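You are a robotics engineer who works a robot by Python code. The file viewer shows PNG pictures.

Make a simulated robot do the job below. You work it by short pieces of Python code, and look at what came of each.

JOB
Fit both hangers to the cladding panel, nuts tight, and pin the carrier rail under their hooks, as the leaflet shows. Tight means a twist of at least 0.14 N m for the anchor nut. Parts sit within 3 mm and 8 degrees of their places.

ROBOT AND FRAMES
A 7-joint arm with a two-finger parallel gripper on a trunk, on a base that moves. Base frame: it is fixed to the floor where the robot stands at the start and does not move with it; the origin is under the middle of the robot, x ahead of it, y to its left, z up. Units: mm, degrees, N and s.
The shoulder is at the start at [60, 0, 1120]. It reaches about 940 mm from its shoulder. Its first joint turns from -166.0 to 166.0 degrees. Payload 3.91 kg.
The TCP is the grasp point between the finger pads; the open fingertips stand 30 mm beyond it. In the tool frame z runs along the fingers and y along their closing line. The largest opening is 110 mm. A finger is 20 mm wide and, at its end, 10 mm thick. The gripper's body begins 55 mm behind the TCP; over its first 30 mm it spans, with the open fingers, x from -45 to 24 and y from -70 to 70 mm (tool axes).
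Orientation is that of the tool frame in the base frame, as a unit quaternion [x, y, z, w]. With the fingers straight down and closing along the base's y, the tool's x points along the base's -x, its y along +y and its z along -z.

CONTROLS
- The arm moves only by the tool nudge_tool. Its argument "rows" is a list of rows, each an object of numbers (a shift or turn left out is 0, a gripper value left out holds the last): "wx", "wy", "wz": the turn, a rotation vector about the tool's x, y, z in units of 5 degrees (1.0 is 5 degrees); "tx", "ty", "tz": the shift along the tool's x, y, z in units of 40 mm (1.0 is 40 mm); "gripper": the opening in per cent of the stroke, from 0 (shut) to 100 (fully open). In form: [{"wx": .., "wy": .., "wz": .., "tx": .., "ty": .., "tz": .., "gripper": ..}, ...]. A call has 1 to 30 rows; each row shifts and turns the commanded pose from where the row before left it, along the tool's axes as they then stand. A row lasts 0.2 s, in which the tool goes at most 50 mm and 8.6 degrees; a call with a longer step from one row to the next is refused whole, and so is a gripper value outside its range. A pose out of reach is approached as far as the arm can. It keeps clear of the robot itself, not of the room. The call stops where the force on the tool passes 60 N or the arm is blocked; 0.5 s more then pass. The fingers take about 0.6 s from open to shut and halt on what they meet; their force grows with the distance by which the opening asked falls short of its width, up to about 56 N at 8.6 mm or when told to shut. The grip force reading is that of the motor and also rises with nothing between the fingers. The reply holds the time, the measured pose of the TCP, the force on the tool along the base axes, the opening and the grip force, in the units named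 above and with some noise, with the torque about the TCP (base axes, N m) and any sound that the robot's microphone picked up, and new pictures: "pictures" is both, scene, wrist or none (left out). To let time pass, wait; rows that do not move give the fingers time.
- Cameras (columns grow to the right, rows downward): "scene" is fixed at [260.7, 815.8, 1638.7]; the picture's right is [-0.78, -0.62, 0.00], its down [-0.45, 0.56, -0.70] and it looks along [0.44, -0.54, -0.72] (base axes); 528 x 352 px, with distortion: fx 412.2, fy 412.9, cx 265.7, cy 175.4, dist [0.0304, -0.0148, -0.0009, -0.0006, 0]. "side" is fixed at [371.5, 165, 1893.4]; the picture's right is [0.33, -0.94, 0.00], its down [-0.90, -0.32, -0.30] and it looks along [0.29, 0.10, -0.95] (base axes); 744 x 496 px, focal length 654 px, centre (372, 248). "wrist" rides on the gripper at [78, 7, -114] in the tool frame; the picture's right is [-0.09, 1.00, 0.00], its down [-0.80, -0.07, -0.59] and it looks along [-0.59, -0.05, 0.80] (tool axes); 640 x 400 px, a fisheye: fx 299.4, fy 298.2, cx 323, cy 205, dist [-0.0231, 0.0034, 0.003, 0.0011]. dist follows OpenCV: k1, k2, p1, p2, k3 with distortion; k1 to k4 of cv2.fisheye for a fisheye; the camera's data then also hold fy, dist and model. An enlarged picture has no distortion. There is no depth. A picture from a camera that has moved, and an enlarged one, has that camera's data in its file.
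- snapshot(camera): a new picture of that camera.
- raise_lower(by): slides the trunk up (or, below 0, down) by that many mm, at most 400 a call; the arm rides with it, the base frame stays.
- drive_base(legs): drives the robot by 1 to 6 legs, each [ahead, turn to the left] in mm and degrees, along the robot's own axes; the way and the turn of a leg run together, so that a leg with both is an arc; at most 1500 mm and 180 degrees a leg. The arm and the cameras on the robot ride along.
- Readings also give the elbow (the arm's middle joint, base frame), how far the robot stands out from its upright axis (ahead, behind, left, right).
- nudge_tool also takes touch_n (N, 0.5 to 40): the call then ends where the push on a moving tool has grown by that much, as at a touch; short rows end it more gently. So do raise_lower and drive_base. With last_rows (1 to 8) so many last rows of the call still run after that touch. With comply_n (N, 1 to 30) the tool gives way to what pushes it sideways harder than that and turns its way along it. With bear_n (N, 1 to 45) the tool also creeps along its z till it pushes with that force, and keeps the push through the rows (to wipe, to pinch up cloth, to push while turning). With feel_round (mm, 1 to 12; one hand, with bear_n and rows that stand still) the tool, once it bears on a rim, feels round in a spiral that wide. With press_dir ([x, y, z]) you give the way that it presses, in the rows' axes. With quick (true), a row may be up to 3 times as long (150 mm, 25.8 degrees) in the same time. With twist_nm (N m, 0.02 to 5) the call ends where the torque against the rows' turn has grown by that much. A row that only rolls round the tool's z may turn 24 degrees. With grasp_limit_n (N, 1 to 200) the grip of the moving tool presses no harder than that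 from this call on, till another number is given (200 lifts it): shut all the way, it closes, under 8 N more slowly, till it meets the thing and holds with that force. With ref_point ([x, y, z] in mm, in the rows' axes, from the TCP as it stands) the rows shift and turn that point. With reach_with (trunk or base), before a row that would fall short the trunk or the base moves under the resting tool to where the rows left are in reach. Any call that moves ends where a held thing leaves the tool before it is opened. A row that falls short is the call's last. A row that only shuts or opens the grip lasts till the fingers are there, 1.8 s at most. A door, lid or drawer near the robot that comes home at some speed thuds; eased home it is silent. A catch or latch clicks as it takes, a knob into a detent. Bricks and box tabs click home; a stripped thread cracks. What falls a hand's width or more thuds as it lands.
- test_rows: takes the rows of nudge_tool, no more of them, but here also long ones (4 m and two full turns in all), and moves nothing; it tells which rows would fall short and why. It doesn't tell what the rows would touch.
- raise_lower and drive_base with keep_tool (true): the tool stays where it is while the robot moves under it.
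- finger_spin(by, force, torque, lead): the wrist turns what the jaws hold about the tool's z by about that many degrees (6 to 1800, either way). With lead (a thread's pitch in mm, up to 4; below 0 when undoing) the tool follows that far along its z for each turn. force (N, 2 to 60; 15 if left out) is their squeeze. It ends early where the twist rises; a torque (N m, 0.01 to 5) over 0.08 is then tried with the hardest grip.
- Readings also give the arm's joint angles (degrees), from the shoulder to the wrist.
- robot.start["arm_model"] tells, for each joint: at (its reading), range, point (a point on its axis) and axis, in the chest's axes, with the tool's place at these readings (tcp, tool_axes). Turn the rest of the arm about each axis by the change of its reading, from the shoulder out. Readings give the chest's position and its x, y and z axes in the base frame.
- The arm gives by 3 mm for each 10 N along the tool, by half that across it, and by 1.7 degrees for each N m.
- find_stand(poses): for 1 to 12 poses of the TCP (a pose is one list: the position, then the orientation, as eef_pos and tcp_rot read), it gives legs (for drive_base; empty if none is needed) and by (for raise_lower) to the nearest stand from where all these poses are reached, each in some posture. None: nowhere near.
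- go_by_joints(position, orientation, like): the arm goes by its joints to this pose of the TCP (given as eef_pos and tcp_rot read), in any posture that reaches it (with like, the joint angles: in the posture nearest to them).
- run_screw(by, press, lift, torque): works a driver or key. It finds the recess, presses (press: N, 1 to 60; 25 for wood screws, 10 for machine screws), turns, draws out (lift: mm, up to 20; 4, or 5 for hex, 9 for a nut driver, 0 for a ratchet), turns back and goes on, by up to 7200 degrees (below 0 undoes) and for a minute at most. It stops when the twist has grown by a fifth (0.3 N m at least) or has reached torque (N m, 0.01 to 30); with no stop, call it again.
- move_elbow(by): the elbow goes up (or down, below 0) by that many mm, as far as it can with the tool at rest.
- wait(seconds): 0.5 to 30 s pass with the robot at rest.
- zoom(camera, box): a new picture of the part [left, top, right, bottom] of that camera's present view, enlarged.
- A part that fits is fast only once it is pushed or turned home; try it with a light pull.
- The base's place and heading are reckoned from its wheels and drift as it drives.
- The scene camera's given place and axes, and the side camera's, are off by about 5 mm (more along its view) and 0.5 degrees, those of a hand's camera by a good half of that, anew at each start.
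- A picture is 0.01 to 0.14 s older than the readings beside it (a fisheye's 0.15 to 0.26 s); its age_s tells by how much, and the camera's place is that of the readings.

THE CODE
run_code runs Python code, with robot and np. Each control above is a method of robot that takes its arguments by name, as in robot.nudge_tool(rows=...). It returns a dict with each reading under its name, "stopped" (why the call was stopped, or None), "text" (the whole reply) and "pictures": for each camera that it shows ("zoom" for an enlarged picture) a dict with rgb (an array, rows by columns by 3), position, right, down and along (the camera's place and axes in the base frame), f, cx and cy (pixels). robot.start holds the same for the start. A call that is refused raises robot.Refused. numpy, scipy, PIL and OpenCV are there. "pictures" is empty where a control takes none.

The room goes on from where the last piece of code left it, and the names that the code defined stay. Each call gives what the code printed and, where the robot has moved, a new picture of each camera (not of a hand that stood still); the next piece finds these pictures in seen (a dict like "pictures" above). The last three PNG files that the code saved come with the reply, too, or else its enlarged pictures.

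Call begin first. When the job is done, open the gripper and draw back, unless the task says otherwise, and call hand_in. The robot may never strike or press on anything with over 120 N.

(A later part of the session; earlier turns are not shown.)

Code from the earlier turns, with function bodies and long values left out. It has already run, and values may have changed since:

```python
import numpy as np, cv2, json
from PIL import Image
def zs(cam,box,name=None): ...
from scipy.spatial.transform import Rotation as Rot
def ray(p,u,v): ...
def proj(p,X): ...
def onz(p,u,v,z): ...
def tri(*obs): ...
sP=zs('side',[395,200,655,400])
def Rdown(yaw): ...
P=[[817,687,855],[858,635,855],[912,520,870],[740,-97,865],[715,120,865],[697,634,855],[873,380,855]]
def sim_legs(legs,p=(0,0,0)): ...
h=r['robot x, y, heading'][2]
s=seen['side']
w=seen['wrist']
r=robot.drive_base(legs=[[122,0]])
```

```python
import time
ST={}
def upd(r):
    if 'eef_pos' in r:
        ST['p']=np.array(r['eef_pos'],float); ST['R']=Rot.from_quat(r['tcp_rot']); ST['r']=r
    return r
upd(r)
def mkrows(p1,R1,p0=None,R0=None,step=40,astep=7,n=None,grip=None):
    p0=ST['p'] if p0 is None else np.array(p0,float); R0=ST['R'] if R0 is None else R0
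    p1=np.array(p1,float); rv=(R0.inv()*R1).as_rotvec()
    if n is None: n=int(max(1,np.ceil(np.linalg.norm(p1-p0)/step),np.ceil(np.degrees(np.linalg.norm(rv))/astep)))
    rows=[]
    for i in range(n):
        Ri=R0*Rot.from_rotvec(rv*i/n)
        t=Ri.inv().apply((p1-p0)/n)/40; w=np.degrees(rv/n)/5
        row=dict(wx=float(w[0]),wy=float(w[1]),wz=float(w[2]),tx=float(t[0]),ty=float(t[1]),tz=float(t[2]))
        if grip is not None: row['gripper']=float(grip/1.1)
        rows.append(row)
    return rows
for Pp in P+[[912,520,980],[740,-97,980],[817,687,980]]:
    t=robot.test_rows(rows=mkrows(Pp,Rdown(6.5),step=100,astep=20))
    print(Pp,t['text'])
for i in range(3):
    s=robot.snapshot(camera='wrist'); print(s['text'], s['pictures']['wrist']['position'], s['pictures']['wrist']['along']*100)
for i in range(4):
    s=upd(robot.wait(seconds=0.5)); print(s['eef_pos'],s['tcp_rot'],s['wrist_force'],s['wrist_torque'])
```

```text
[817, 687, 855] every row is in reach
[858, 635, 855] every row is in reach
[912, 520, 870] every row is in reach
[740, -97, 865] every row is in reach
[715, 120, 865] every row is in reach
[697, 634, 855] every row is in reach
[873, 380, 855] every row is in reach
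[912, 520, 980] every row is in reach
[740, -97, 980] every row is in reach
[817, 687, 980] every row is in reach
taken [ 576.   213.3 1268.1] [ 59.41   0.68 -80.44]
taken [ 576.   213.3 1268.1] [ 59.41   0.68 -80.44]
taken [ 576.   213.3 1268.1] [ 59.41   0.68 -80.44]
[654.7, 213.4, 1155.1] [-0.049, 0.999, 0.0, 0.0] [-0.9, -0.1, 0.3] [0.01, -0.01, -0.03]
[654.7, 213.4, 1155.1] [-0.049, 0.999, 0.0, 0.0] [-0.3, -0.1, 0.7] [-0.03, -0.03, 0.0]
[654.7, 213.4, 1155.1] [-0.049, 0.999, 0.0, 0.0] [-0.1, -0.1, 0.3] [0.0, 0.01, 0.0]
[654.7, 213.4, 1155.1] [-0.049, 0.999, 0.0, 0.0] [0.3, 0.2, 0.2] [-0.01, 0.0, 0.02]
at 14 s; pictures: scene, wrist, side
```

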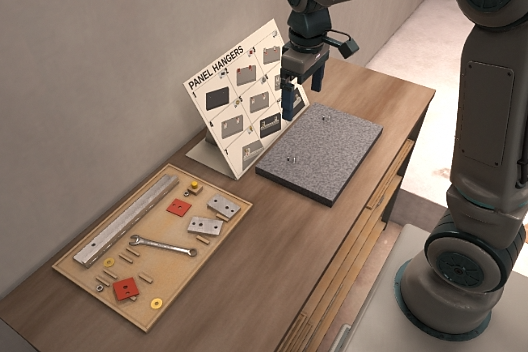

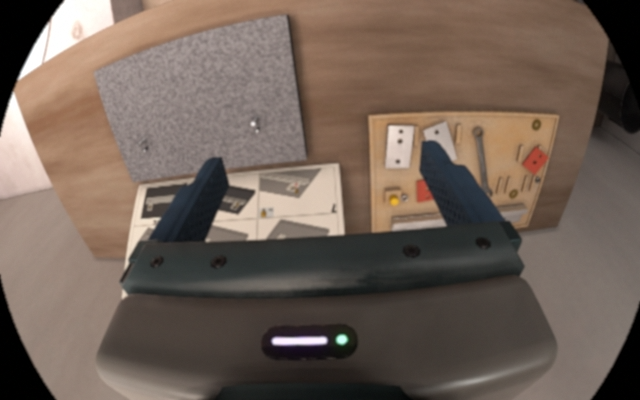

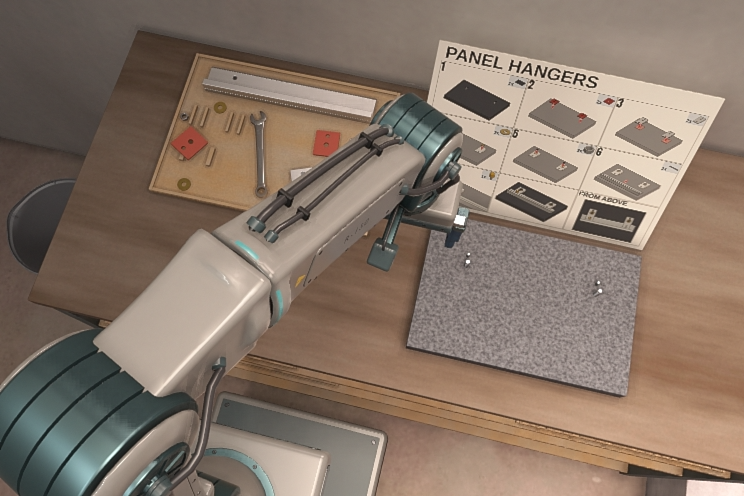

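```python
def nudge(rows,**k):
    r=upd(robot.nudge_tool(rows=rows,**k))
    if r['stopped']: print('STOP:',r['stopped'])
    return r
def goto(p,R=None,step=35,astep=6,grip=None,fix=1,tol=0.25,**k):
    R=ST['R'] if R is None else R
    rows=mkrows(p,R,step=step,astep=astep,grip=grip)
    for i in range(0,len(rows),30):
        r=nudge(rows[i:i+30],**k)
        if r['stopped']: return r
    for j in range(fix):
        e=np.linalg.norm(np.array(p)-ST['p']); ea=np.degrees((ST['R'].inv()*R).magnitude())
        if e<tol and ea<0.2: break
        if e>8: print('far off',e); break
        r=nudge(mkrows(p,R),**k)
        if r['stopped']: return r
    return r
def yawof(R=None):
    R=ST['R'] if R is None else R
    x=-R.apply([1,0,0]); return np.degrees(np.arctan2(x[1],x[0]))
def st():
    r=ST['r']; print('p',ST['p'],'yaw %.2f'%yawof(),'z',ST['R'].apply([0,0,1])*57.3,'F',r['wrist_force'],'T',r['wrist_torque'],'g',r['grip_width'],r['finger_force'],'J',r['joint angles'],r.get('sound',''))
r=goto([700,115,950],Rdown(6.5),fix=0); st()
r=goto([700,115,950],Rdown(6.5),fix=0); st()
r=goto([700,115,950],Rdown(6.5),fix=0); st()
print(r['text'])
z=zs('wrist',[220,60,420,240],'a.png')
print({k:v for k,v in z.items() if k!='rgb'})
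```

```text
p [701.7 113.8 950.5] yaw 6.77 z [  0.01  -0.23 -57.3 ] F [-0.3, -0.4, -1.0] T [-0.04, 0.0, -0.05] g 110.1 0.1 J [20.5, 36.8, -14.4, 105.4, 13.2, 39.4, -43.5] 
p [699.5 113.2 951.1] yaw 6.07 z [ -0.02   0.46 -57.3 ] F [0.0, 1.2, -0.7] T [0.03, -0.01, -0.02] g 110.1 0.1 J [21.0, 36.6, -14.0, 105.9, 13.8, 39.4, -43.7] 
p [698.3 117.1 948.1] yaw 6.65 z [ -0.1   -0.24 -57.3 ] F [0.8, 0.9, 0.0] T [-0.01, -0.01, -0.03] g 110.1 0.0 J [20.3, 36.5, -14.3, 106.4, 13.2, 38.7, -43.2] 
time: 16.4
eef_pos: [698.3, 117.1, 948.1]
tcp_rot: [-0.058, 0.998, -0.002, -0.001]
wrist_force: [0.8, 0.9, 0.0]
wrist_torque: [-0.01, -0.01, -0.03]
grip_width: 110.1
finger_force: 0.0
joint angles: [20.3, 36.5, -14.3, 106.4, 13.2, 38.7, -43.2]
elbow: [496.1, 258.6, 1406.1]
joints allow a turn about the tool's z of: [260.0, -190.0]
trunk travel left (down, up): [-565.0, 45.0]
robot x, y, heading: [191.5, 325.5, 5.7]
stands out: [545.0, 253.0, 258.0, 329.0]
chest position: [191.7, 327.4, 1118.7]
chest axes: [[0.9952, 0.098, -0.0001], [-0.098, 0.9952, -0.0003], [0.0001, 0.0003, 1.0]]
{'position': array([ 622.3,  114.7, 1061.7]), 'right': array([-0.03,  1.  , -0.  ]), 'down': array([0.81, 0.02, 0.59]), 'along': array([ 0.59,  0.01, -0.81]), 'f': 835.7, 'cx': 330.3, 'cy': 501.8, 'age_s': 0.235}
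at 16 s; pictures: scene, wrist, side, a.png
```

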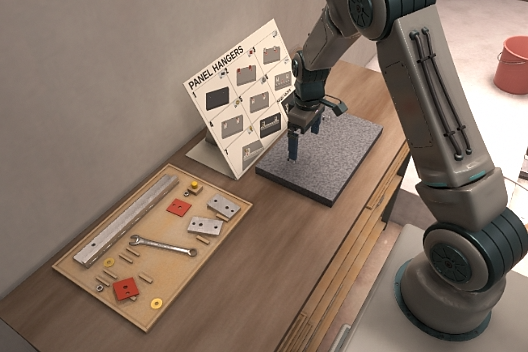

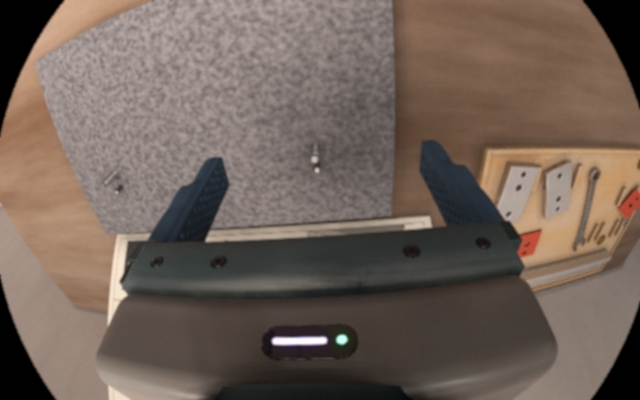

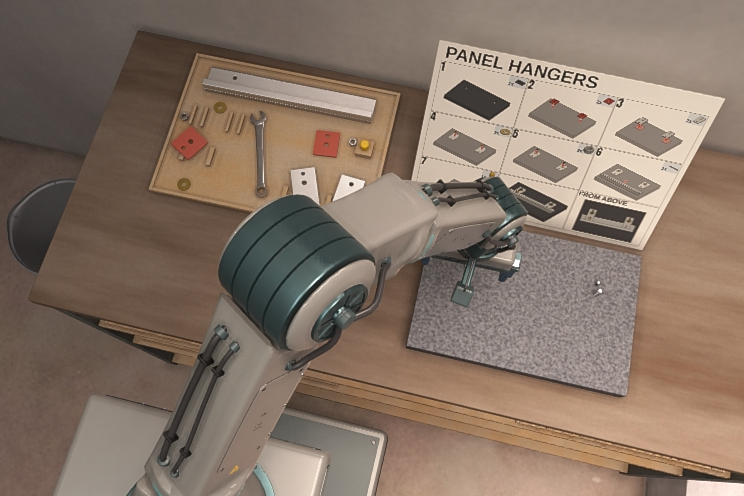

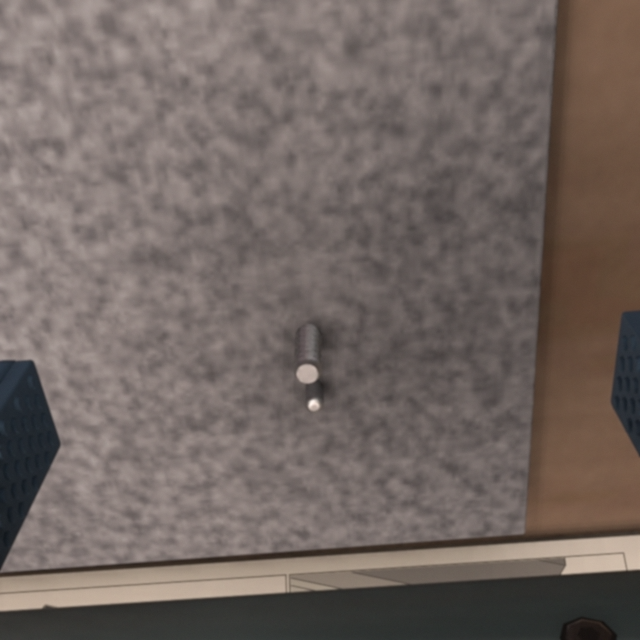

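```python
ZP=837.0
def KRt(p):
    K=np.array([[p['f'],0,p['cx']],[0,p.get('fy',p['f']),p['cy']],[0,0,1.]])
    Rc=np.array([p['right'],p['down'],p['along']],float); U,_,Vt=np.linalg.svd(Rc); Rc=U@Vt
    return K,Rc,np.array(p['position'],float)
def withpose(p,Rc,c):
    q=dict(p); q['right'],q['down'],q['along']=Rc[0],Rc[1],Rc[2]; q['position']=np.array(c); return q
# ortho grid: col -> -y, row -> -x  (as seen from the robot)
def Hgrid(p,z,x1,y1,res):
    K,Rc,c=KRt(p)
    A=np.array([[0,-res,x1-c[0]],[-res,0,y1-c[1]],[0,0,z-c[2]]])
    return K@Rc@A
def ortho(p,z,x1,y1,res,w,h,img=None):
    H=Hgrid(p,z,x1,y1,res); img=p['rgb'] if img is None else img
    return cv2.warpPerspective(img,H,(w,h),flags=cv2.INTER_CUBIC|cv2.WARP_INVERSE_MAP)
MX1,MY1,MRES,MW,MH=850.,220.,0.4,1060,790
def gray(im): return cv2.cvtColor(im,cv2.COLOR_RGB2GRAY).astype(np.float32)
def bp(g): return cv2.GaussianBlur(g,(0,0),1.5)-cv2.GaussianBlur(g,(0,0),10)
MAP=bp(gray(ortho(sP,ZP,MX1,MY1,MRES,MW,MH)))
PC=np.array([onz(sP,*uv,ZP) for uv in [(150,31),(661,141),(624,485),(78,361)]])
print(PC)
def toM(X): return np.array([(MY1-X[1])/MRES,(MX1-X[0])/MRES])
PM=np.zeros((MH,MW),np.uint8); cv2.fillPoly(PM,[np.int32([toM(x) for x in PC])],1); PM=cv2.erode(PM,np.ones((15,15)))
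def match(p,srch,hw=20,stride=22,thr=0.65):
    g=ortho(p,ZP,MX1,MY1,MRES,MW,MH); o=bp(gray(g))
    val=ortho(p,ZP,MX1,MY1,MRES,MW,MH,img=np.full(p['rgb'].shape[:2],255,np.uint8))>250
    H=Hgrid(p,ZP,MX1,MY1,MRES); X=[];U=[]
    for v in range(hw+srch,MH-hw-srch,stride):
        for u in range(hw+srch,MW-hw-srch,stride):
            if not val[v-hw:v+hw+1,u-hw:u+hw+1].all() or not PM[v-hw:v+hw+1,u-hw:u+hw+1].all(): continue
            c=cv2.matchTemplate(MAP[v-hw-srch:v+hw+srch+1,u-hw-srch:u+hw+srch+1],o[v-hw:v+hw+1,u-hw:u+hw+1],cv2.TM_CCOEFF_NORMED)
            _,m,_,(a,b)=cv2.minMaxLoc(c)
            if m<thr or a in(0,2*srch) or b in (0,2*srch): continue
            da=0.5*(c[b,a-1]-c[b,a+1])/(c[b,a-1]-2*m+c[b,a+1]); db=0.5*(c[b-1,a]-c[b+1,a])/(c[b-1,a]-2*m+c[b+1,a])
            uu,vv=u+a+da-srch,v+b+db-srch
            X.append([MX1-vv*MRES,MY1-uu*MRES,ZP]); h=H@[u,v,1]; U.append(h[:2]/h[2])
    return np.array(X),np.array(U)
from scipy.optimize import least_squares
def locate(p,verbose=False):
    q=p
    for it,(srch,stride) in enumerate([(55,36),(6,20),(3,20)]):
        X,U=match(q,srch,stride=stride)
        if len(X)<8: print('few matches',len(X)); return None
        K,Rc,c=KRt(q)
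        def f(x):
            Y=(X-(c+x[3:]))@(Rot.from_rotvec(x[:3]/200).as_matrix()@Rc).T@K.T
            return (Y[:,:2]/Y[:,2:]-U).ravel()
        s=least_squares(f,np.zeros(6),loss='soft_l1',f_scale=2 if it==0 else 0.5)
        s=least_squares(f,s.x,loss='cauchy',f_scale=2 if it==0 else 0.7)
        q=withpose(q,Rot.from_rotvec(s.x[:3]/200).as_matrix()@Rc,c+s.x[3:])
        if verbose: print(len(X),np.median(np.abs(s.fun)))
    q['n']=len(X); q['err']=np.median(np.abs(s.fun)); q['XU']=(X,U)
    return q
t=time.time()
WB=[170,0,450,235]
z=zs('wrist',WB,'a.png'); q=locate(z,True); print(time.time()-t)
print(z['position'],q['position'],z['along']*57.3,q['along']*57.3,z['right']*57.3,q['right']*57.3)
z=zs('wrist',[220,60,420,240]); q=locate(z,True)
print(z['position'],q['position'],z['along']*57.3,q['along']*57.3,z['right']*57.3,q['right']*57.3)
```

```text
[[ 787.32  196.44  837.  ]
 [ 827.56 -155.97  837.  ]
 [ 593.89 -183.34  837.  ]
 [ 552.44  170.12  837.  ]]
174 0.10696479265746461
580 0.05961458124357932
582 0.058017607319349906
3.793499231338501
[ 622.3  114.7 1061.7] [ 604.54  121.4  1071.19] [ 33.96   0.84 -46.14] [ 33.81   1.23 -46.25] [-1.55 57.28 -0.1 ] [-1.46 57.28  0.47]
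90 0.14245694991095093
305 0.06481513193328681
299 0.06065905873921906
[ 622.3  114.7 1061.7] [ 604.51  121.2  1071.11] [ 33.96   0.84 -46.14] [ 33.81   1.27 -46.25] [-1.55 57.28 -0.1 ] [-1.47 57.28  0.5 ]
at 16 s; pictures: a.png
```

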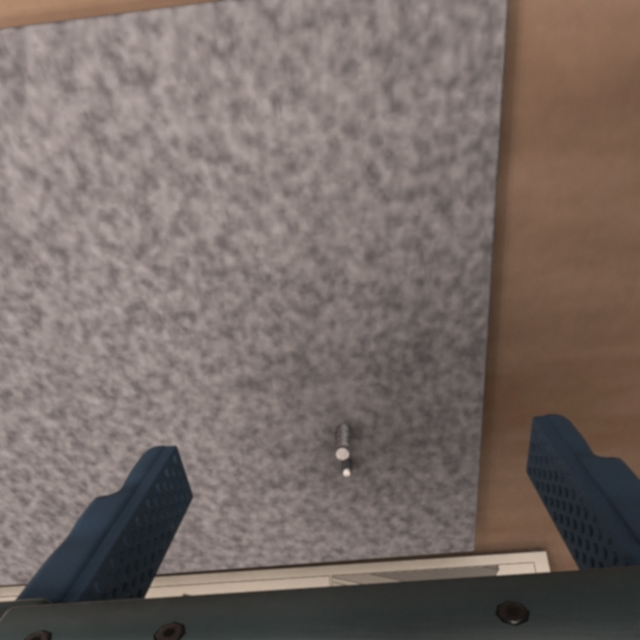

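```python
LOG=[]
def obs(tag=''):
    z=zs('wrist',WB); q=locate(z)
    if q is None: return None
    LOG.append(dict(tag=tag,z={k:v for k,v in z.items() if k!='rgb'},q={k:v for k,v in q.items() if k!='rgb'},p=ST['p'].copy(),R=ST['R'],J=ST['r']['joint angles'],rgb=z['rgb']))
    return q
def tcpof(q,z,p,R):
    # apply the camera correction to the TCP
    _,Rq,cq=KRt(q); _,Rz,cz=KRt(z)
    D=Rq.T@Rz
    return cq+D@(p-cz), Rot.from_matrix(D)*R
def rel(d,**k):
    return nudge(mkrows(ST['p']+np.array(d,float),ST['R']),**k)
def show():
    l=LOG[-1]; t,Rt=tcpof(l['q'],l['z'],l['p'],l['R'])
    return t,Rt
obs(); t0,R0=show(); p0=ST['p'].copy()
for d in [(0,0,0),(0,0,0),(1,0,0),(1,0,0),(0,1,0),(0,1,0),(-1,-1,0),(-1,-1,0),(0,0,-3),(0,0,3)]:
    rel(d); robot.wait(seconds=0.5); obs(); t,Rt=show()
    print(d,'read',ST['p']-p0,'true',t-t0,'rot true',np.degrees((Rt*R0.inv()).as_rotvec()),'J',ST['r']['joint angles'])
```

```text
(0, 0, 0) read [1.8 0.5 1.3] true [2.99 1.41 0.06] rot true [-0.45  0.06  0.39] J [20.2, 36.5, -14.3, 106.3, 13.2, 38.8, -43.1]
(0, 0, 0) read [1.8 0.5 1.3] true [ 2.97  1.41 -0.03] rot true [-0.44  0.06  0.39] J [20.2, 36.5, -14.3, 106.3, 13.2, 38.8, -43.1]
(1, 0, 0) read [1.8 0.5 1.3] true [ 2.98  1.41 -0.03] rot true [-0.45  0.06  0.39] J [20.2, 36.5, -14.3, 106.3, 13.2, 38.8, -43.1]
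(1, 0, 0) read [ 3.7  1.  -0.1] true [ 4.53  1.99 -1.75] rot true [-0.4   0.01  0.41] J [20.1, 36.7, -14.3, 106.0, 13.2, 38.9, -43.1]
(0, 1, 0) read [3.  1.7 1.1] true [4.92 2.38 0.18] rot true [-0.49  0.07  0.34] J [20.1, 36.6, -14.3, 106.2, 13.2, 38.8, -43.0]
(0, 1, 0) read [ 3.3  3.5 -0.9] true [ 4.67  5.29 -3.14] rot true [-0.5   0.03  0.37] J [19.9, 36.7, -14.2, 106.4, 13.3, 38.6, -42.9]
(-1, -1, 0) read [ 0.2  1.8 -0.3] true [ 0.96  4.04 -1.15] rot true [-0.34 -0.06  0.35] J [20.1, 36.5, -14.3, 106.5, 13.2, 38.6, -43.1]
(-1, -1, 0) read [0.2 1.7 0.2] true [ 1.47  4.12 -1.25] rot true [-0.35  0.    0.44] J [20.2, 36.5, -14.2, 106.6, 13.2, 38.5, -43.2]
(0, 0, -3) read [ 0.1  0.7 -2.7] true [ 0.57  1.12 -4.7 ] rot true [-0.59 -0.04  0.58] J [20.5, 36.8, -14.1, 106.5, 13.3, 38.3, -43.5]
(0, 0, 3) read [ 0.5  0.6 -0.1] true [ 1.15  1.88 -2.56] rot true [-0.62  0.14  0.35] J [20.2, 36.4, -14.2, 106.6, 13.2, 38.6, -43.2]
at 26 s; pictures: scene, wrist, side, 096_zoom.png, 099_zoom.png, 102_zoom.png
```

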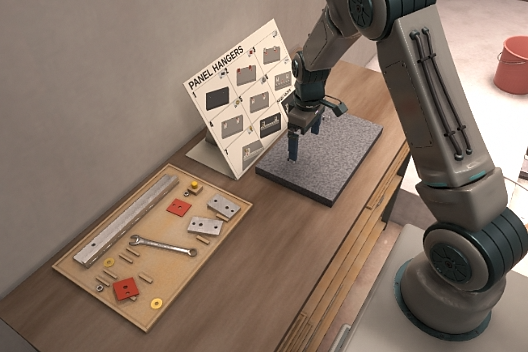

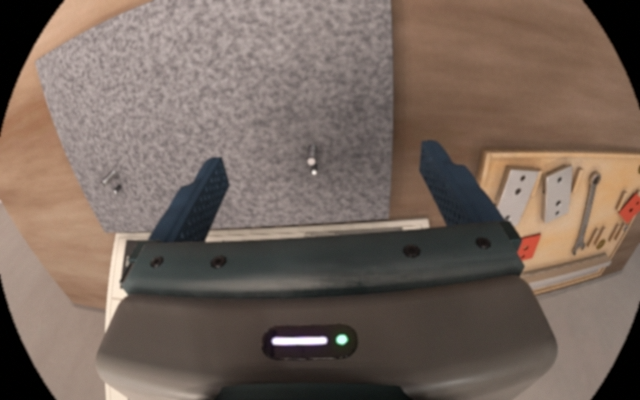

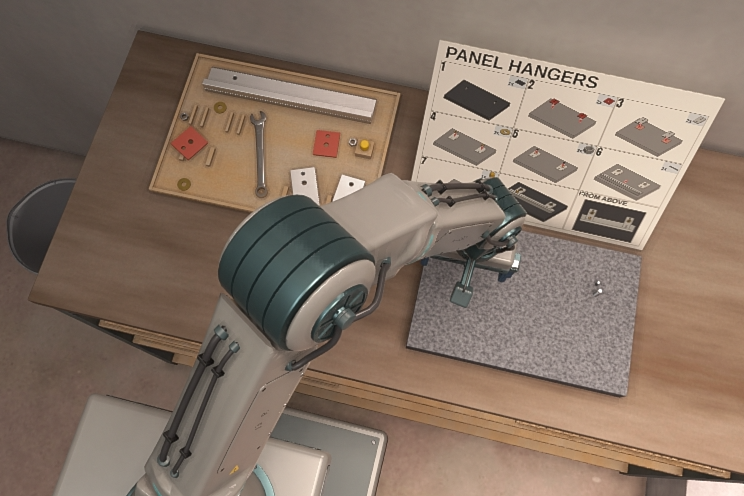

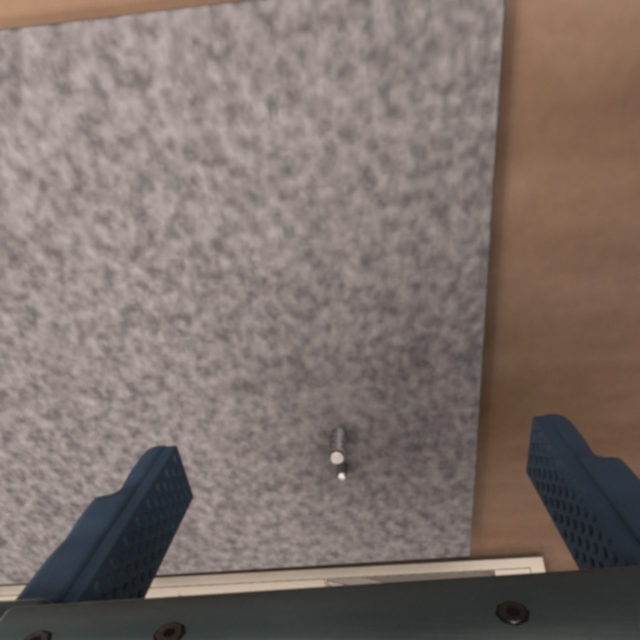

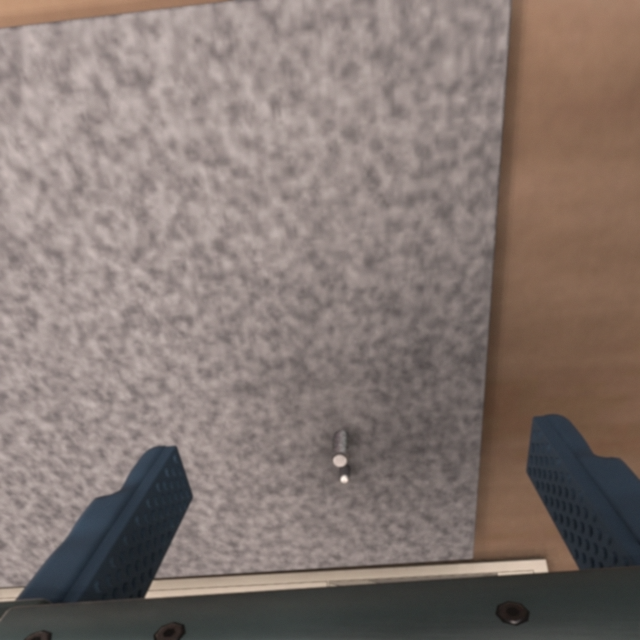

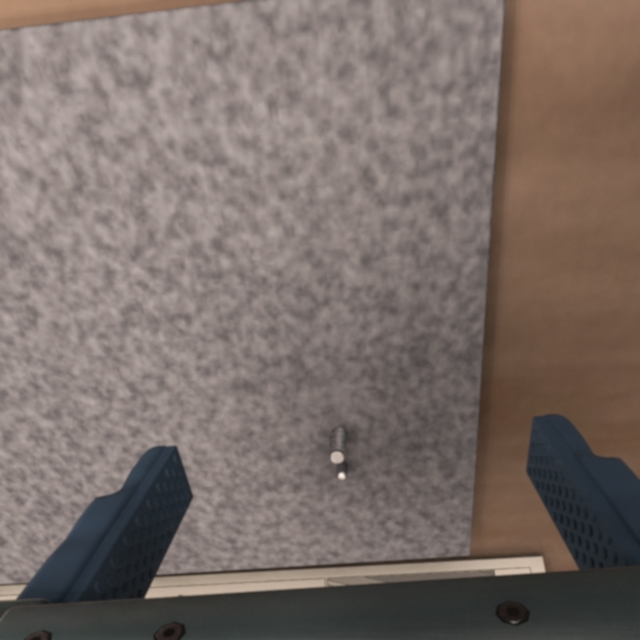

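```python
for l in LOG:
    _,Rz,cz=KRt(dict(l['z'])); _,Rq,cq=KRt(l['q'])
    print(l['R'].inv().apply(cz-l['p']), 'read cam',cz-KRt(LOG[0]['z'])[2],'true cam',cq-KRt(LOG[0]['q'])[2],'rot read',np.degrees(Rot.from_matrix(Rz.T@KRt(LOG[0]['z'])[1]).as_rotvec()),'true',np.degrees(Rot.from_matrix(Rq.T@KRt(LOG[0]['q'])[1]).as_rotvec()),l['q']['n'],'%.3f'%l['q']['err'])
w=robot.start['pictures']['wrist']; _,Rz,cz=KRt(w); R_=Rot.from_quat(robot.start['tcp_rot'])
print(R_.inv().apply(cz-robot.start['eef_pos']), (R_.inv().as_matrix()@Rz.T).T*100)
```

```text
[  76.02    5.98 -113.45] read cam [0. 0. 0.] true cam [0. 0. 0.] rot read [0. 0. 0.] true [0. 0. 0.] 582 0.057
[  78.29    8.06 -112.26] read cam [-0.7  2.3  0.1] true cam [ 0.61  3.57 -1.03] rot read [-0.1   0.01  0.01] true [-0.55  0.07  0.4 ] 577 0.055
[  78.29    8.06 -112.36] read cam [-0.7  2.3  0.2] true cam [ 0.59  3.57 -1.02] rot read [-0.1   0.01  0.01] true [-0.55  0.07  0.4 ] 577 0.059
[  78.29    8.06 -112.36] read cam [-0.7  2.3  0.2] true cam [ 0.6   3.58 -1.02] rot read [-0.1   0.01  0.01] true [-0.55  0.07  0.4 ] 577 0.057
[  78.36    7.46 -114.06] read cam [1.2 2.2 0.5] true cam [ 2.06  3.43 -1.11] rot read [-0.15  0.07 -0.01] true [-0.55  0.08  0.4 ] 578 0.058
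[  79.62    7.92 -111.85] read cam [-0.8  3.2 -0.5] true cam [ 1.25  4.4  -1.29] rot read [-0.05  0.    0.06] true [-0.55  0.07  0.4 ] 573 0.059
[  79.3     6.36 -114.15] read cam [ 0.   3.5 -0.2] true cam [ 1.46  5.78 -2.35] rot read [-0.04  0.04  0.03] true [-0.54  0.08  0.4 ] 567 0.058
[  77.19    6.16 -113.1 ] read cam [-1.2  1.6 -0.8] true cam [-0.34  4.28 -1.56] rot read [-0.08  0.02  0.05] true [-0.55  0.07  0.4 ] 575 0.058
[  78.58    5.76 -113.05] read cam [-2.3  0.8 -0.2] true cam [-1.02  3.7  -1.62] rot read [-0.09  0.07  0.07] true [-0.55  0.07  0.4 ] 578 0.060
[  77.5     6.92 -114.01] read cam [-1.7  1.3 -2.3] true cam [-1.06  2.28 -4.16] rot read [ 0.05 -0.02 -0.05] true [-0.54  0.06  0.41] 574 0.060
[  78.27    7.32 -114.56] read cam [-1.9  1.9  1. ] true cam [-0.94  3.7  -1.22] rot read [-0.05 -0.07  0.05] true [-0.55  0.07  0.4 ] 579 0.057
[  78.17    7.9  -113.06] [[ -8.88  99.6   -0.1 ]
 [-80.28  -7.22 -59.19]
 [-58.96  -5.17  80.6 ]]
at 26 s; pictures: none, as the robot has not moved
```

```python
import os,glob
def settle(s=0.5): return upd(robot.wait(seconds=s))
def relrows(ds,R=None):
    R=ST['R'] if R is None else R
    out=[]
    for d in ds:
        t=R.inv().apply(np.array(d,float))/40
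        out.append(dict(tx=float(t[0]),ty=float(t[1]),tz=float(t[2])))
    return out
Rfix=ST['R']
settle(); q=obs(); c0=q['position'].copy(); R0=KRt(q)[1]; cum=np.zeros(3); p0=ST['p'].copy()
tests=[[(0.3,0,0)]]*4+[[(10,0,0),(-10,0,0)]]*3+[[(-10,0,0),(10,0,0)]]*2+[[(0,10,0),(0,-10,0)]]*2+[[(0,-10,0),(0,10,0)]]*2+[[(0,0,10),(0,0,-10)]]*2+[[(0,0,10)],[(0,0,-10)]]*2
for ds in tests:
    nudge(relrows(ds,Rfix)); pa=ST['p'].copy(); settle(); q=obs(); cum+=np.sum(ds,axis=0)
    print(ds,'err',q['position']-c0-cum,'read err',pa-p0-cum,ST['p']-p0-cum,'rot',np.degrees(Rot.from_matrix(KRt(q)[1].T@R0).as_rotvec()))
Image.fromarray(LOG[-1]['rgb'][::4,::4]).save('a.png')
```

```text
[(0.3, 0, 0)] err [-0.3  -0.02  0.01] read err [-0.2  0.   0. ] [-0.3  0.   0. ] rot [0. 0. 0.]
[(0.3, 0, 0)] err [-0.6  -0.01  0.02] read err [-0.6  0.   0. ] [-0.6  0.   0. ] rot [-0.  0.  0.]
[(0.3, 0, 0)] err [-0.9  -0.02  0.01] read err [-0.8  0.   0. ] [-0.9  0.   0. ] rot [ 0. -0.  0.]
[(0.3, 0, 0)] err [-0.52 -0.81 -0.05] read err [-0.4 -1.6  0.4] [-0.5 -1.6  0.3] rot [-0. -0.  0.]
[(10, 0, 0), (-10, 0, 0)] err [ 0.59 -0.1   0.67] read err [ 0.9 -0.7  1.2] [ 0.6 -0.6  1.4] rot [ 0.  0. -0.]
[(10, 0, 0), (-10, 0, 0)] err [ 0.85 -0.83 -0.08] read err [ 1.  -0.2  0.6] [ 1.3 -0.1  0.4] rot [ 0.   -0.01  0.  ]
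[(10, 0, 0), (-10, 0, 0)] err [ 1.1  -0.04 -0.11] read err [ 1.4  1.  -0.4] [ 1.2  0.9 -0.3] rot [ 0. -0.  0.]
[(-10, 0, 0), (10, 0, 0)] err [1.01 0.71 1.92] read err [0.6 0.2 2.4] [0.7 0.2 2.2] rot [-0.01  0.    0.  ]
[(-10, 0, 0), (10, 0, 0)] err [ 0.93 -0.01 -0.19] read err [ 0.6 -0.4 -0.2] [ 0.7 -0.4 -0.4] rot [0. 0. 0.]
[(0, 10, 0), (0, -10, 0)] err [ 1.05 -0.21 -0.56] read err [ 0.8 -0.6 -0.5] [ 1.6 -0.8  0.7] rot [0.01 0.   0.  ]
[(0, 10, 0), (0, -10, 0)] err [ 0.48 -0.23  0.36] read err [1.4 1.2 0.8] [-0.5  0.3  0.4] rot [0. 0. 0.]
[(0, -10, 0), (0, 10, 0)] err [-0.49 -0.22  2.12] read err [-0.7 -0.3  1.7] [-0.6 -0.7  1.5] rot [-0.02 -0.   -0.01]
[(0, -10, 0), (0, 10, 0)] err [-0.91  0.17  0.87] read err [-1.  -0.4  1.6] [-0.8 -0.2  1.9] rot [-0.    0.    0.01]
[(0, 0, 10), (0, 0, -10)] err [-0.8   1.4   1.31] read err [-0.1  1.4  1.8] [0.2 1.3 1.7] rot [0.01 0.01 0.01]
[(0, 0, 10), (0, 0, -10)] err [0.16 1.14 0.76] read err [0.3 1.6 0.9] [0.5 1.4 0.7] rot [ 0.01 -0.    0.01]
[(0, 0, 10)] err [-0.64  0.56  0.14] read err [0.1 0.7 1.6] [0.4 0.6 1.2] rot [-0.    0.   -0.01]
[(0, 0, -10)] err [0.12 1.2  0.11] read err [0.  2.7 2.1] [-0.3  0.3 -0.5] rot [0.   0.   0.01]
[(0, 0, 10)] err [-0.63  0.58 -0.37] read err [0.1 0.5 0.5] [0.  0.6 0.5] rot [ 0. -0. -0.]
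[(0, 0, -10)] err [ 0.46  1.07 -0.57] read err [-0.2  1.5  0.4] [-0.3  0.9 -0.3] rot [0.01 0.   0.  ]
at 50 s; pictures: scene, wrist, side, a.png
```

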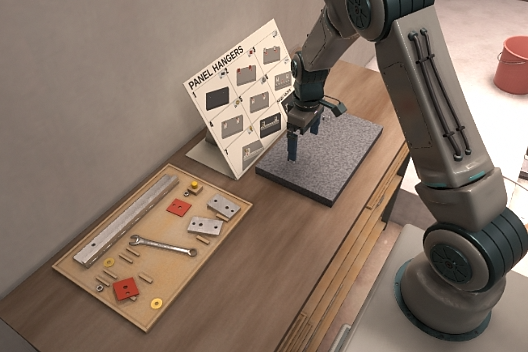

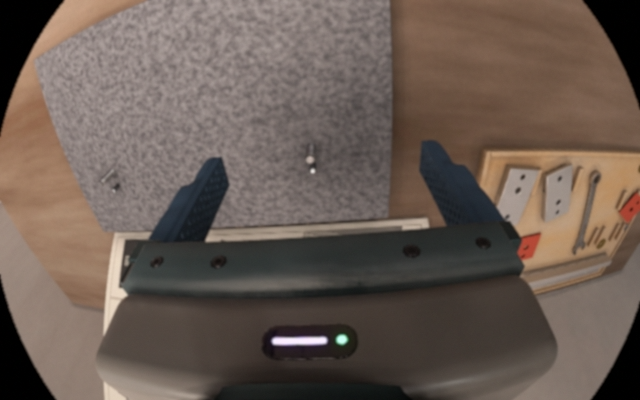

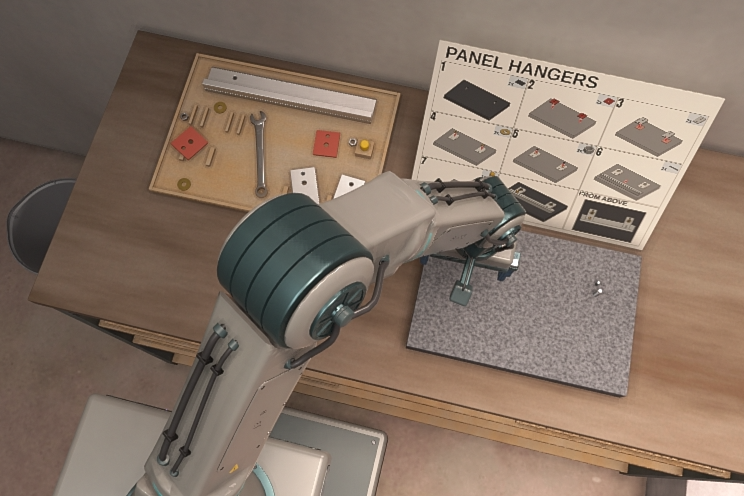

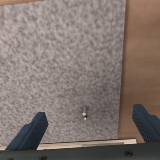

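```python
def rep(tag):
    global cl,Rl
    settle(); q=obs(); 
    print(tag,'d',q['position']-cl,'rot',np.degrees(Rot.from_matrix(KRt(q)[1].T@Rl).as_rotvec()),'read',ST['p'],ST['r']['chest position'])
    cl=q['position'].copy(); Rl=KRt(q)[1]
cl=LOG[-1]['q']['position'].copy(); Rl=KRt(LOG[-1]['q'])[1]
for by in (-10,10,-3,-1,4):
    r=upd(robot.raise_lower(by=by)); rep('trunk %g'%by)
r=upd(robot.raise_lower(by=-10,touch_n=3)); rep('trunk touch -10')
r=upd(robot.raise_lower(by=10,touch_n=3)); rep('trunk touch 10')
print(r['text'])
```

```text
trunk -10 d [ 0.31 -0.09 -9.7 ] rot [0. 0. 0.] read [701.4 118.  938.6] [192.8, 326.0, 1110.9]
trunk 10 d [-0.1   0.08  9.72] rot [-0.01 -0.01 -0.  ] read [700.1 118.8 947.8] [190.9, 328.2, 1119.1]
trunk -3 d [ 0.11 -0.02 -3.37] rot [0.01 0.01 0.  ] read [701.  119.2 943.8] [190.9, 328.2, 1119.1]
trunk -1 d [0.02 0.   0.01] rot [-0.   -0.01  0.  ] read [701.1 119.2 943.8] [190.9, 328.2, 1119.1]
trunk 4 d [-0.05 -0.09  3.19] rot [-0.01 -0.   -0.  ] read [701.2 118.3 947.3] [190.9, 328.2, 1119.1]
trunk touch -10 d [ 0.03 -0.05 -9.88] rot [0.02 0.   0.01] read [702.5 119.3 937.4] [192.5, 326.5, 1110.0]
trunk touch 10 d [-0.44 -0.6   9.67] rot [-0.01  0.01 -0.  ] read [700.4 119.  946.4] [192.1, 327.0, 1118.0]
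time: 58.8
eef_pos: [700.4, 119.0, 946.0]
tcp_rot: [-0.058, 0.998, -0.001, 0.0]
wrist_force: [-0.3, 1.4, 0.4]
wrist_torque: [0.03, -0.03, 0.02]
grip_width: 110.1
finger_force: 0.0
joint angles: [19.6, 36.7, -15.0, 106.3, 13.9, 38.8, -43.7]
elbow: [497.3, 265.5, 1403.1]
trunk travel left (down, up): [-565.0, 45.0]
robot x, y, heading: [191.5, 325.5, 5.7]
stands out: [546.0, 253.0, 258.0, 328.0]
chest position: [192.3, 327.0, 1118.1]
chest axes: [[0.9952, 0.098, -0.0002], [-0.098, 0.9952, 0.0001], [0.0002, 0.0, 1.0]]
at 59 s; pictures: scene, wrist, side, 178_zoom.png, 181_zoom.png, 184_zoom.png
```

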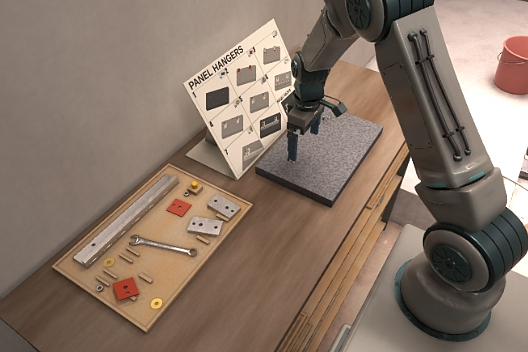

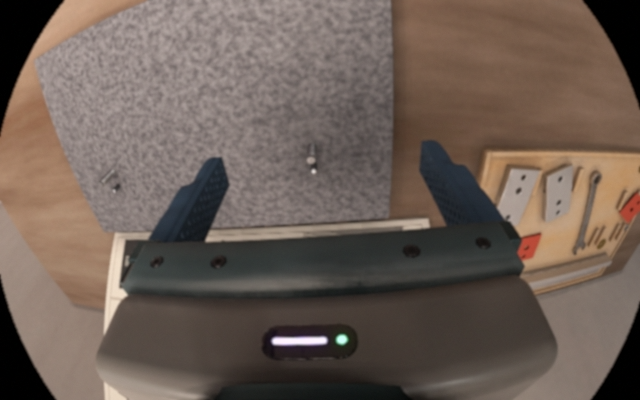

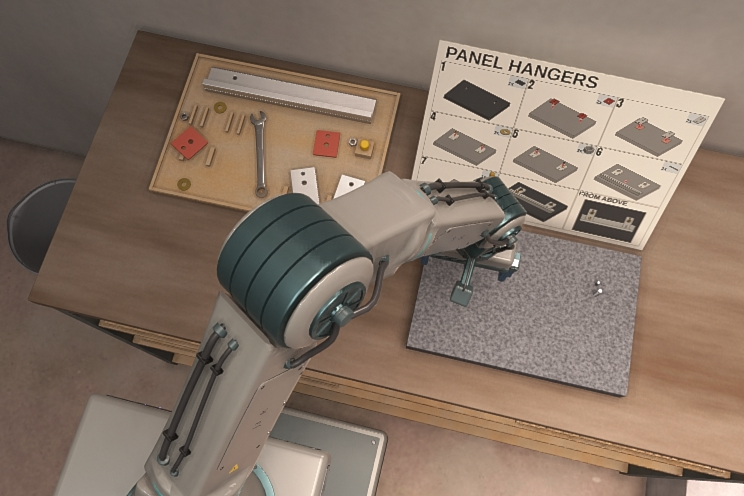

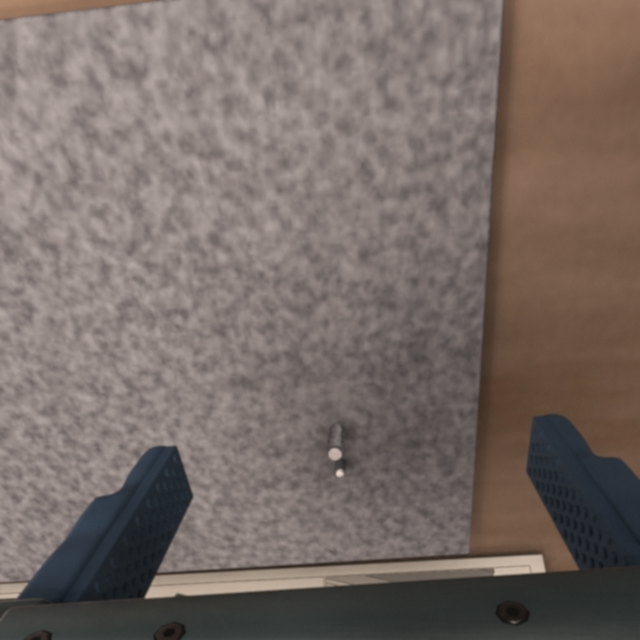

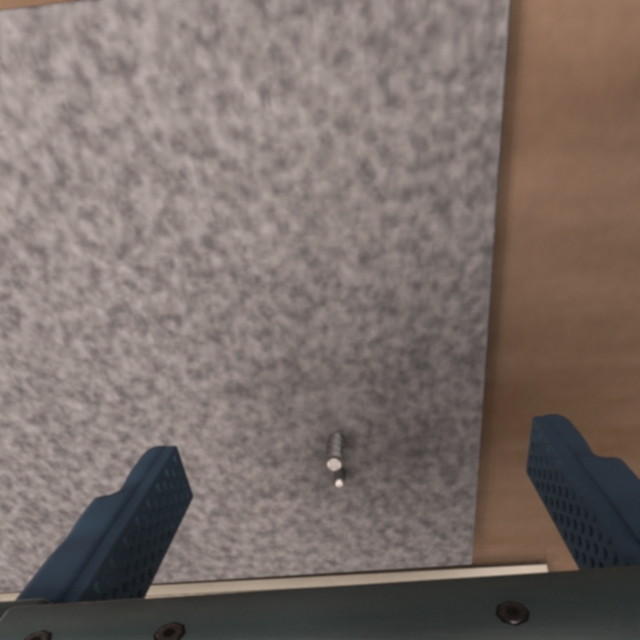

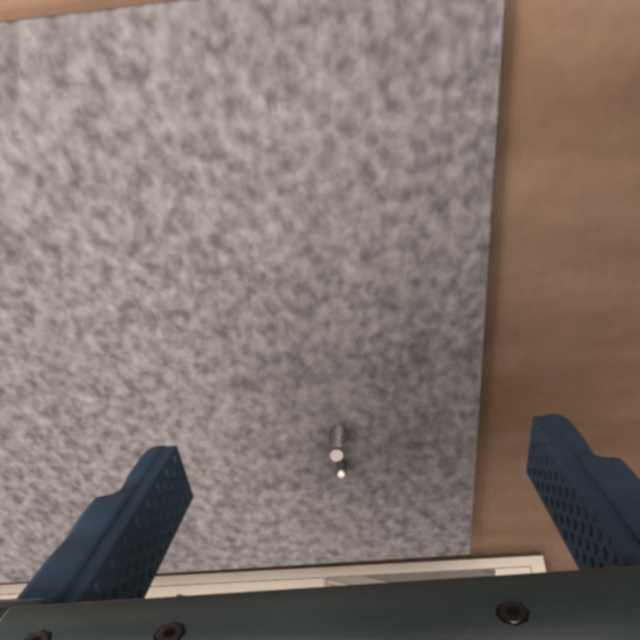

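```python
OFF=np.array([-17.8,6.7,9.5])
def obs(tag='',box=None):
    z=zs('wrist',box or WB); z0=dict(z); z0['position']=z['position']+OFF
    q=locate(z0)
    if q is None: return None
    LOG.append(dict(tag=tag,z={k:v for k,v in z.items() if k!='rgb'},q={k:v for k,v in q.items() if k!='rgb'},p=ST['p'].copy(),R=ST['R'],J=ST['r']['joint angles'],rgb=z['rgb']))
    return q
def Rt(yaw,rx=0,ry=0): return Rot.from_rotvec(np.radians([rx,ry,0]))*Rdown(yaw)
n0=len(LOG)
poses=[([700,100,920],6.5,0,0),([700,60,920],40,0,0),([690,20,925],80,0,0),([690,-20,930],50,10,0),([720,-60,920],6.5,0,0),([700,-80,930],6.5,0,12),([720,-40,935],-30,-10,0),([700,-20,920],-70,0,0),([690,0,920],-100,0,0),([700,40,935],-60,0,-12),([720,20,980],-10,0,0),([720,60,935],6.5,12,0),([730,30,930],6.5,0,-12),([720,100,930],6.5,-12,0),([730,113,915],6.5,0,0)]
for p,yw,rx,ry in poses:
    r=goto(p,Rt(yw,rx,ry),fix=0); 
    if r['stopped']: break
    settle(); q=obs('cal')
    print(p,yw,ST['p'],None if q is None else (q['position']-LOG[-1]['z']['position'],q['n'],round(q['err'],3)))
Image.fromarray(LOG[-1]['rgb']).save('a.png')
```

```text
[700, 100, 920] 6.5 [700.4 100.8 920.9] (array([-16.71,   9.68,   8.79]), 545, np.float64(0.068))
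[700, 60, 920] 40 [701.   59.6 921.4] (array([-17.3 ,   9.39,   7.42]), 570, np.float64(0.081))
[690, 20, 925] 80 [690.2  21.  923.3] (array([-18.25,  10.03,   8.36]), 583, np.float64(0.082))
[690, -20, 930] 50 [689.8 -20.1 931.8] (array([-17.23,   9.5 ,   7.81]), 663, np.float64(0.075))
[720, -60, 920] 6.5 [718.3 -62.1 917. ] (array([-16.25,  10.85,   8.  ]), 562, np.float64(0.1))
[700, -80, 930] 6.5 [701.  -79.4 931. ] (array([-18.  ,  10.13,   7.32]), 462, np.float64(0.086))
[720, -40, 935] -30 [718.7 -39.9 936.8] (array([-17.97,   9.55,   8.7 ]), 610, np.float64(0.053))
[700, -20, 920] -70 [701.6 -17.5 918.4] (array([-16.55,   7.76,   7.5 ]), 541, np.float64(0.061))
[690, 0, 920] -100 [688.9  -2.3 920.8] (array([-17.78,   8.63,   7.82]), 542, np.float64(0.076))
[700, 40, 935] -60 [700.6  39.4 935.4] (array([-17.67,   7.6 ,   7.38]), 670, np.float64(0.043))
[720, 20, 980] -10 [718.6  20.6 979.4] (array([-16.78,   8.99,   7.56]), 834, np.float64(0.07))
[720, 60, 935] 6.5 [721.3  61.4 935.6] (array([-17.44,   8.06,   7.52]), 554, np.float64(0.081))
[730, 30, 930] 6.5 [729.4  29.9 929.1] (array([-17.74,   8.55,   7.43]), 526, np.float64(0.071))
[720, 100, 930] 6.5 [721.8  96.1 932.2] (array([-16.53,  10.46,   7.55]), 693, np.float64(0.059))
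[730, 113, 915] 6.5 [729.2 114.8 914.1] (array([-17.56,   9.09,   8.35]), 431, np.float64(0.07))
at 89 s; pictures: scene, wrist, side, a.png
```

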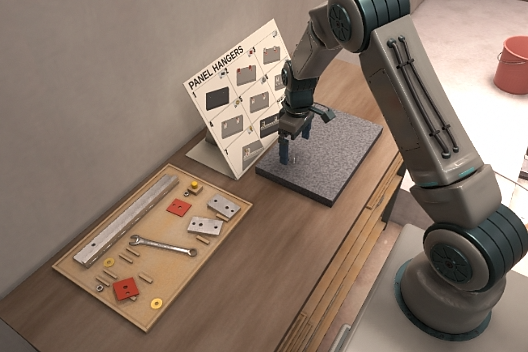

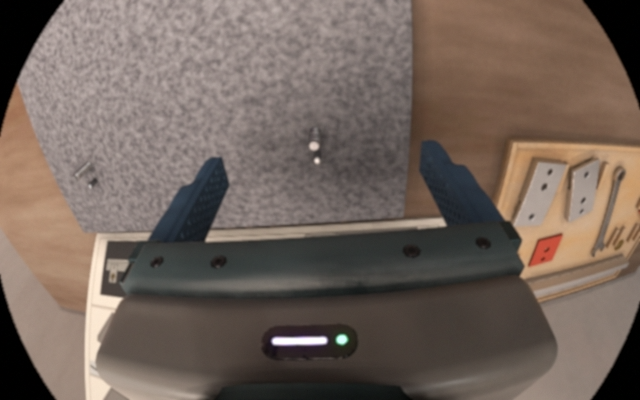

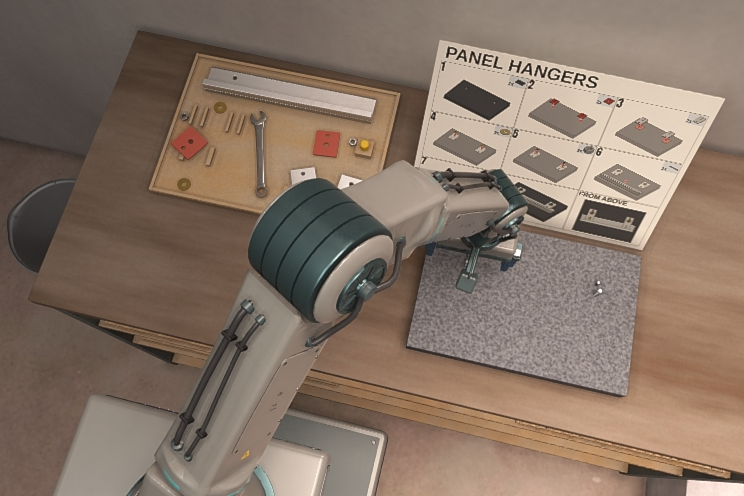

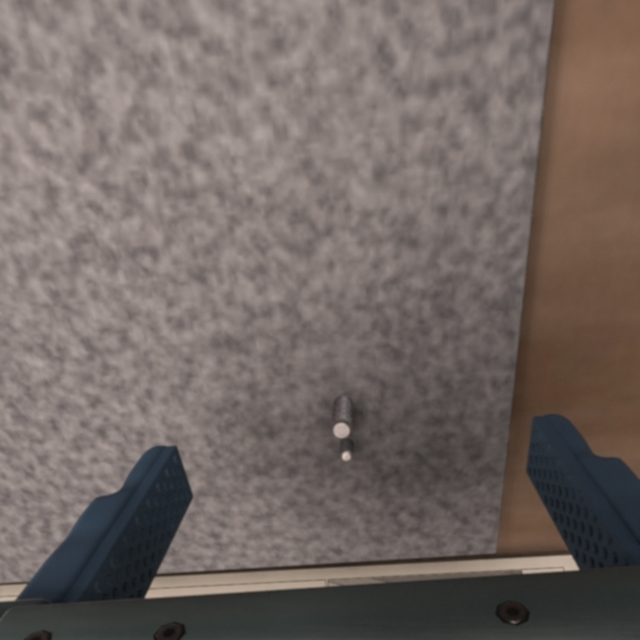

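```python
cal=[l for l in LOG if l['tag']=='cal']+LOG[12:30:4]
# nominal mount
ce0=np.mean([l['R'].inv().apply(l['z']['position']-l['p']) for l in LOG[1:]],axis=0)
Re0=Rot.concatenate([l['R'].inv()*Rot.from_matrix(KRt(l['z'])[1].T) for l in LOG[1:]]).mean()  # cam->tool
print('nominal',ce0,Re0.as_matrix().T*100)
C0=np.array([700,0,ZP])
def model(x):
    return Rot.from_rotvec(np.radians(x[0:3])),x[3:6],1+x[6]/100,Rot.from_rotvec(np.radians(x[7:10]))*Re0,ce0+x[10:13]
def res(x,L=cal,w=True):
    Rm,tm,s,Re,ce=model(x); out=[]
    for l in L:
        _,Rq,cq=KRt(l['q'])
        cr=s*Rm.apply(cq-C0)+C0+tm; Rr=Rm*Rot.from_matrix(Rq.T)   # cam in robot frame
        Rtool=Rr*Re.inv(); pt=cr-Rtool.apply(ce)
        Rz=Rot.from_matrix(KRt(l['z'])[1].T)*Re0.inv(); pz=l['z']['position']-Rz.apply(ce0)
        out.append(np.r_[(pt-l['p'])/0.6,(pt-pz)/0.6,np.degrees((Rtool*l['R'].inv()).as_rotvec())/0.1,np.degrees((Rtool*Rz.inv()).as_rotvec())/0.1])
    return np.array(out).ravel()
s=least_squares(lambda x:np.r_[res(x),x[10:13]/2.5],np.zeros(13))
cov=np.linalg.inv(s.jac.T@s.jac); print(s.x,'\n',np.sqrt(np.diag(cov)))
rr=res(s.x).reshape(-1,12)*np.r_[[0.6]*6,[0.1]*6]; print(rr); print(rr.std(0))
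XC=s.x
```

```text
nominal [  78.25    7.31 -113.58] [[ -8.81  99.61  -0.1 ]
 [-80.12  -7.14 -59.42]
 [-59.19  -5.16  80.43]]
[-0.08 -0.1   0.03 18.63 -9.29 -5.41  0.55 -0.01  0.13 -0.29 -0.72  0.48 -3.37] 
 [0.03 0.03 0.07 0.18 0.18 0.79 0.15 0.03 0.03 0.07 0.19 0.19 0.81]
[[ 0.38 -0.56  0.21  0.39  0.75  0.87 -0.04  0.02 -0.01  0.03 -0.04  0.02]
 [-1.07  0.28 -0.31  0.28 -0.11 -0.32  0.02 -0.17  0.09  0.08 -0.04  0.06]
 [-0.83 -0.85  0.22  0.17 -0.09  0.69 -0.06 -0.15  0.05 -0.03 -0.05  0.04]
 [-0.3  -0.16 -0.86  0.54 -0.18  0.08 -0.08 -0.01 -0.06  0.06  0.01 -0.02]
 [ 1.16  0.98  1.33  1.06  0.83  0.34 -0.01 -0.03 -0.09 -0.07 -0.05  0.01]
 [-0.83  0.06  0.15 -1.22  0.01  0.09 -0.15  0.03  0.02 -0.06 -0.11 -0.06]
 [ 0.47  0.08 -0.11 -0.9   0.09  1.02  0.04  0.02  0.02  0.05 -0.07 -0.07]
 [-0.99 -1.03  0.36  0.7  -0.48 -0.28 -0.03  0.03 -0.05 -0.05  0.04 -0.  ]
 [-0.51  0.94 -0.81  0.2   0.78  0.08 -0.11  0.12 -0.12 -0.06 -0.11 -0.06]
 [ 0.01 -0.16  0.18  0.13 -0.25 -0.7   0.03  0.03 -0.04  0.04  0.02  0.08]
 [ 0.35 -0.05 -0.37  0.18 -0.05  0.04  0.07 -0.09 -0.04 -0.01 -0.01 -0.  ]
 [ 0.6  -1.21 -0.27 -0.26 -0.43 -0.25  0.05 -0.09 -0.04  0.03 -0.03  0.04]
 [ 0.51 -0.28  0.04  0.02 -0.68 -0.64 -0.01  0.09  0.04  0.12  0.05 -0.02]
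 [-0.41  0.47 -0.87  0.51  0.86 -0.21 -0.11  0.1   0.11  0.02  0.02 -0.06]
 [-0.6   0.19 -0.64 -0.46  0.17  0.32 -0.06 -0.02  0.02 -0.03  0.03  0.06]
 [ 0.06 -0.18  0.54  0.01 -0.56 -0.76  0.12  0.02  0.   -0.02  0.11  0.01]
 [ 0.06  0.34 -0.2   0.29  0.24  0.99  0.12  0.02  0.    0.03  0.12 -0.  ]
 [ 0.3   0.23  0.74  0.   -0.01 -0.09  0.12  0.02  0.01 -0.01 -0.02  0.03]
 [-0.05  0.21 -0.5   0.15 -0.59 -0.3  -0.11  0.01  0.01  0.09  0.03 -0.  ]
 [ 0.48  0.76  1.13 -0.61 -0.36 -0.93  0.01  0.02  0.01  0.04  0.08  0.05]]
[0.6  0.58 0.61 0.52 0.47 0.56 0.08 0.07 0.05 0.05 0.06 0.04]
at 89 s; pictures: none, as the robot has not moved
```

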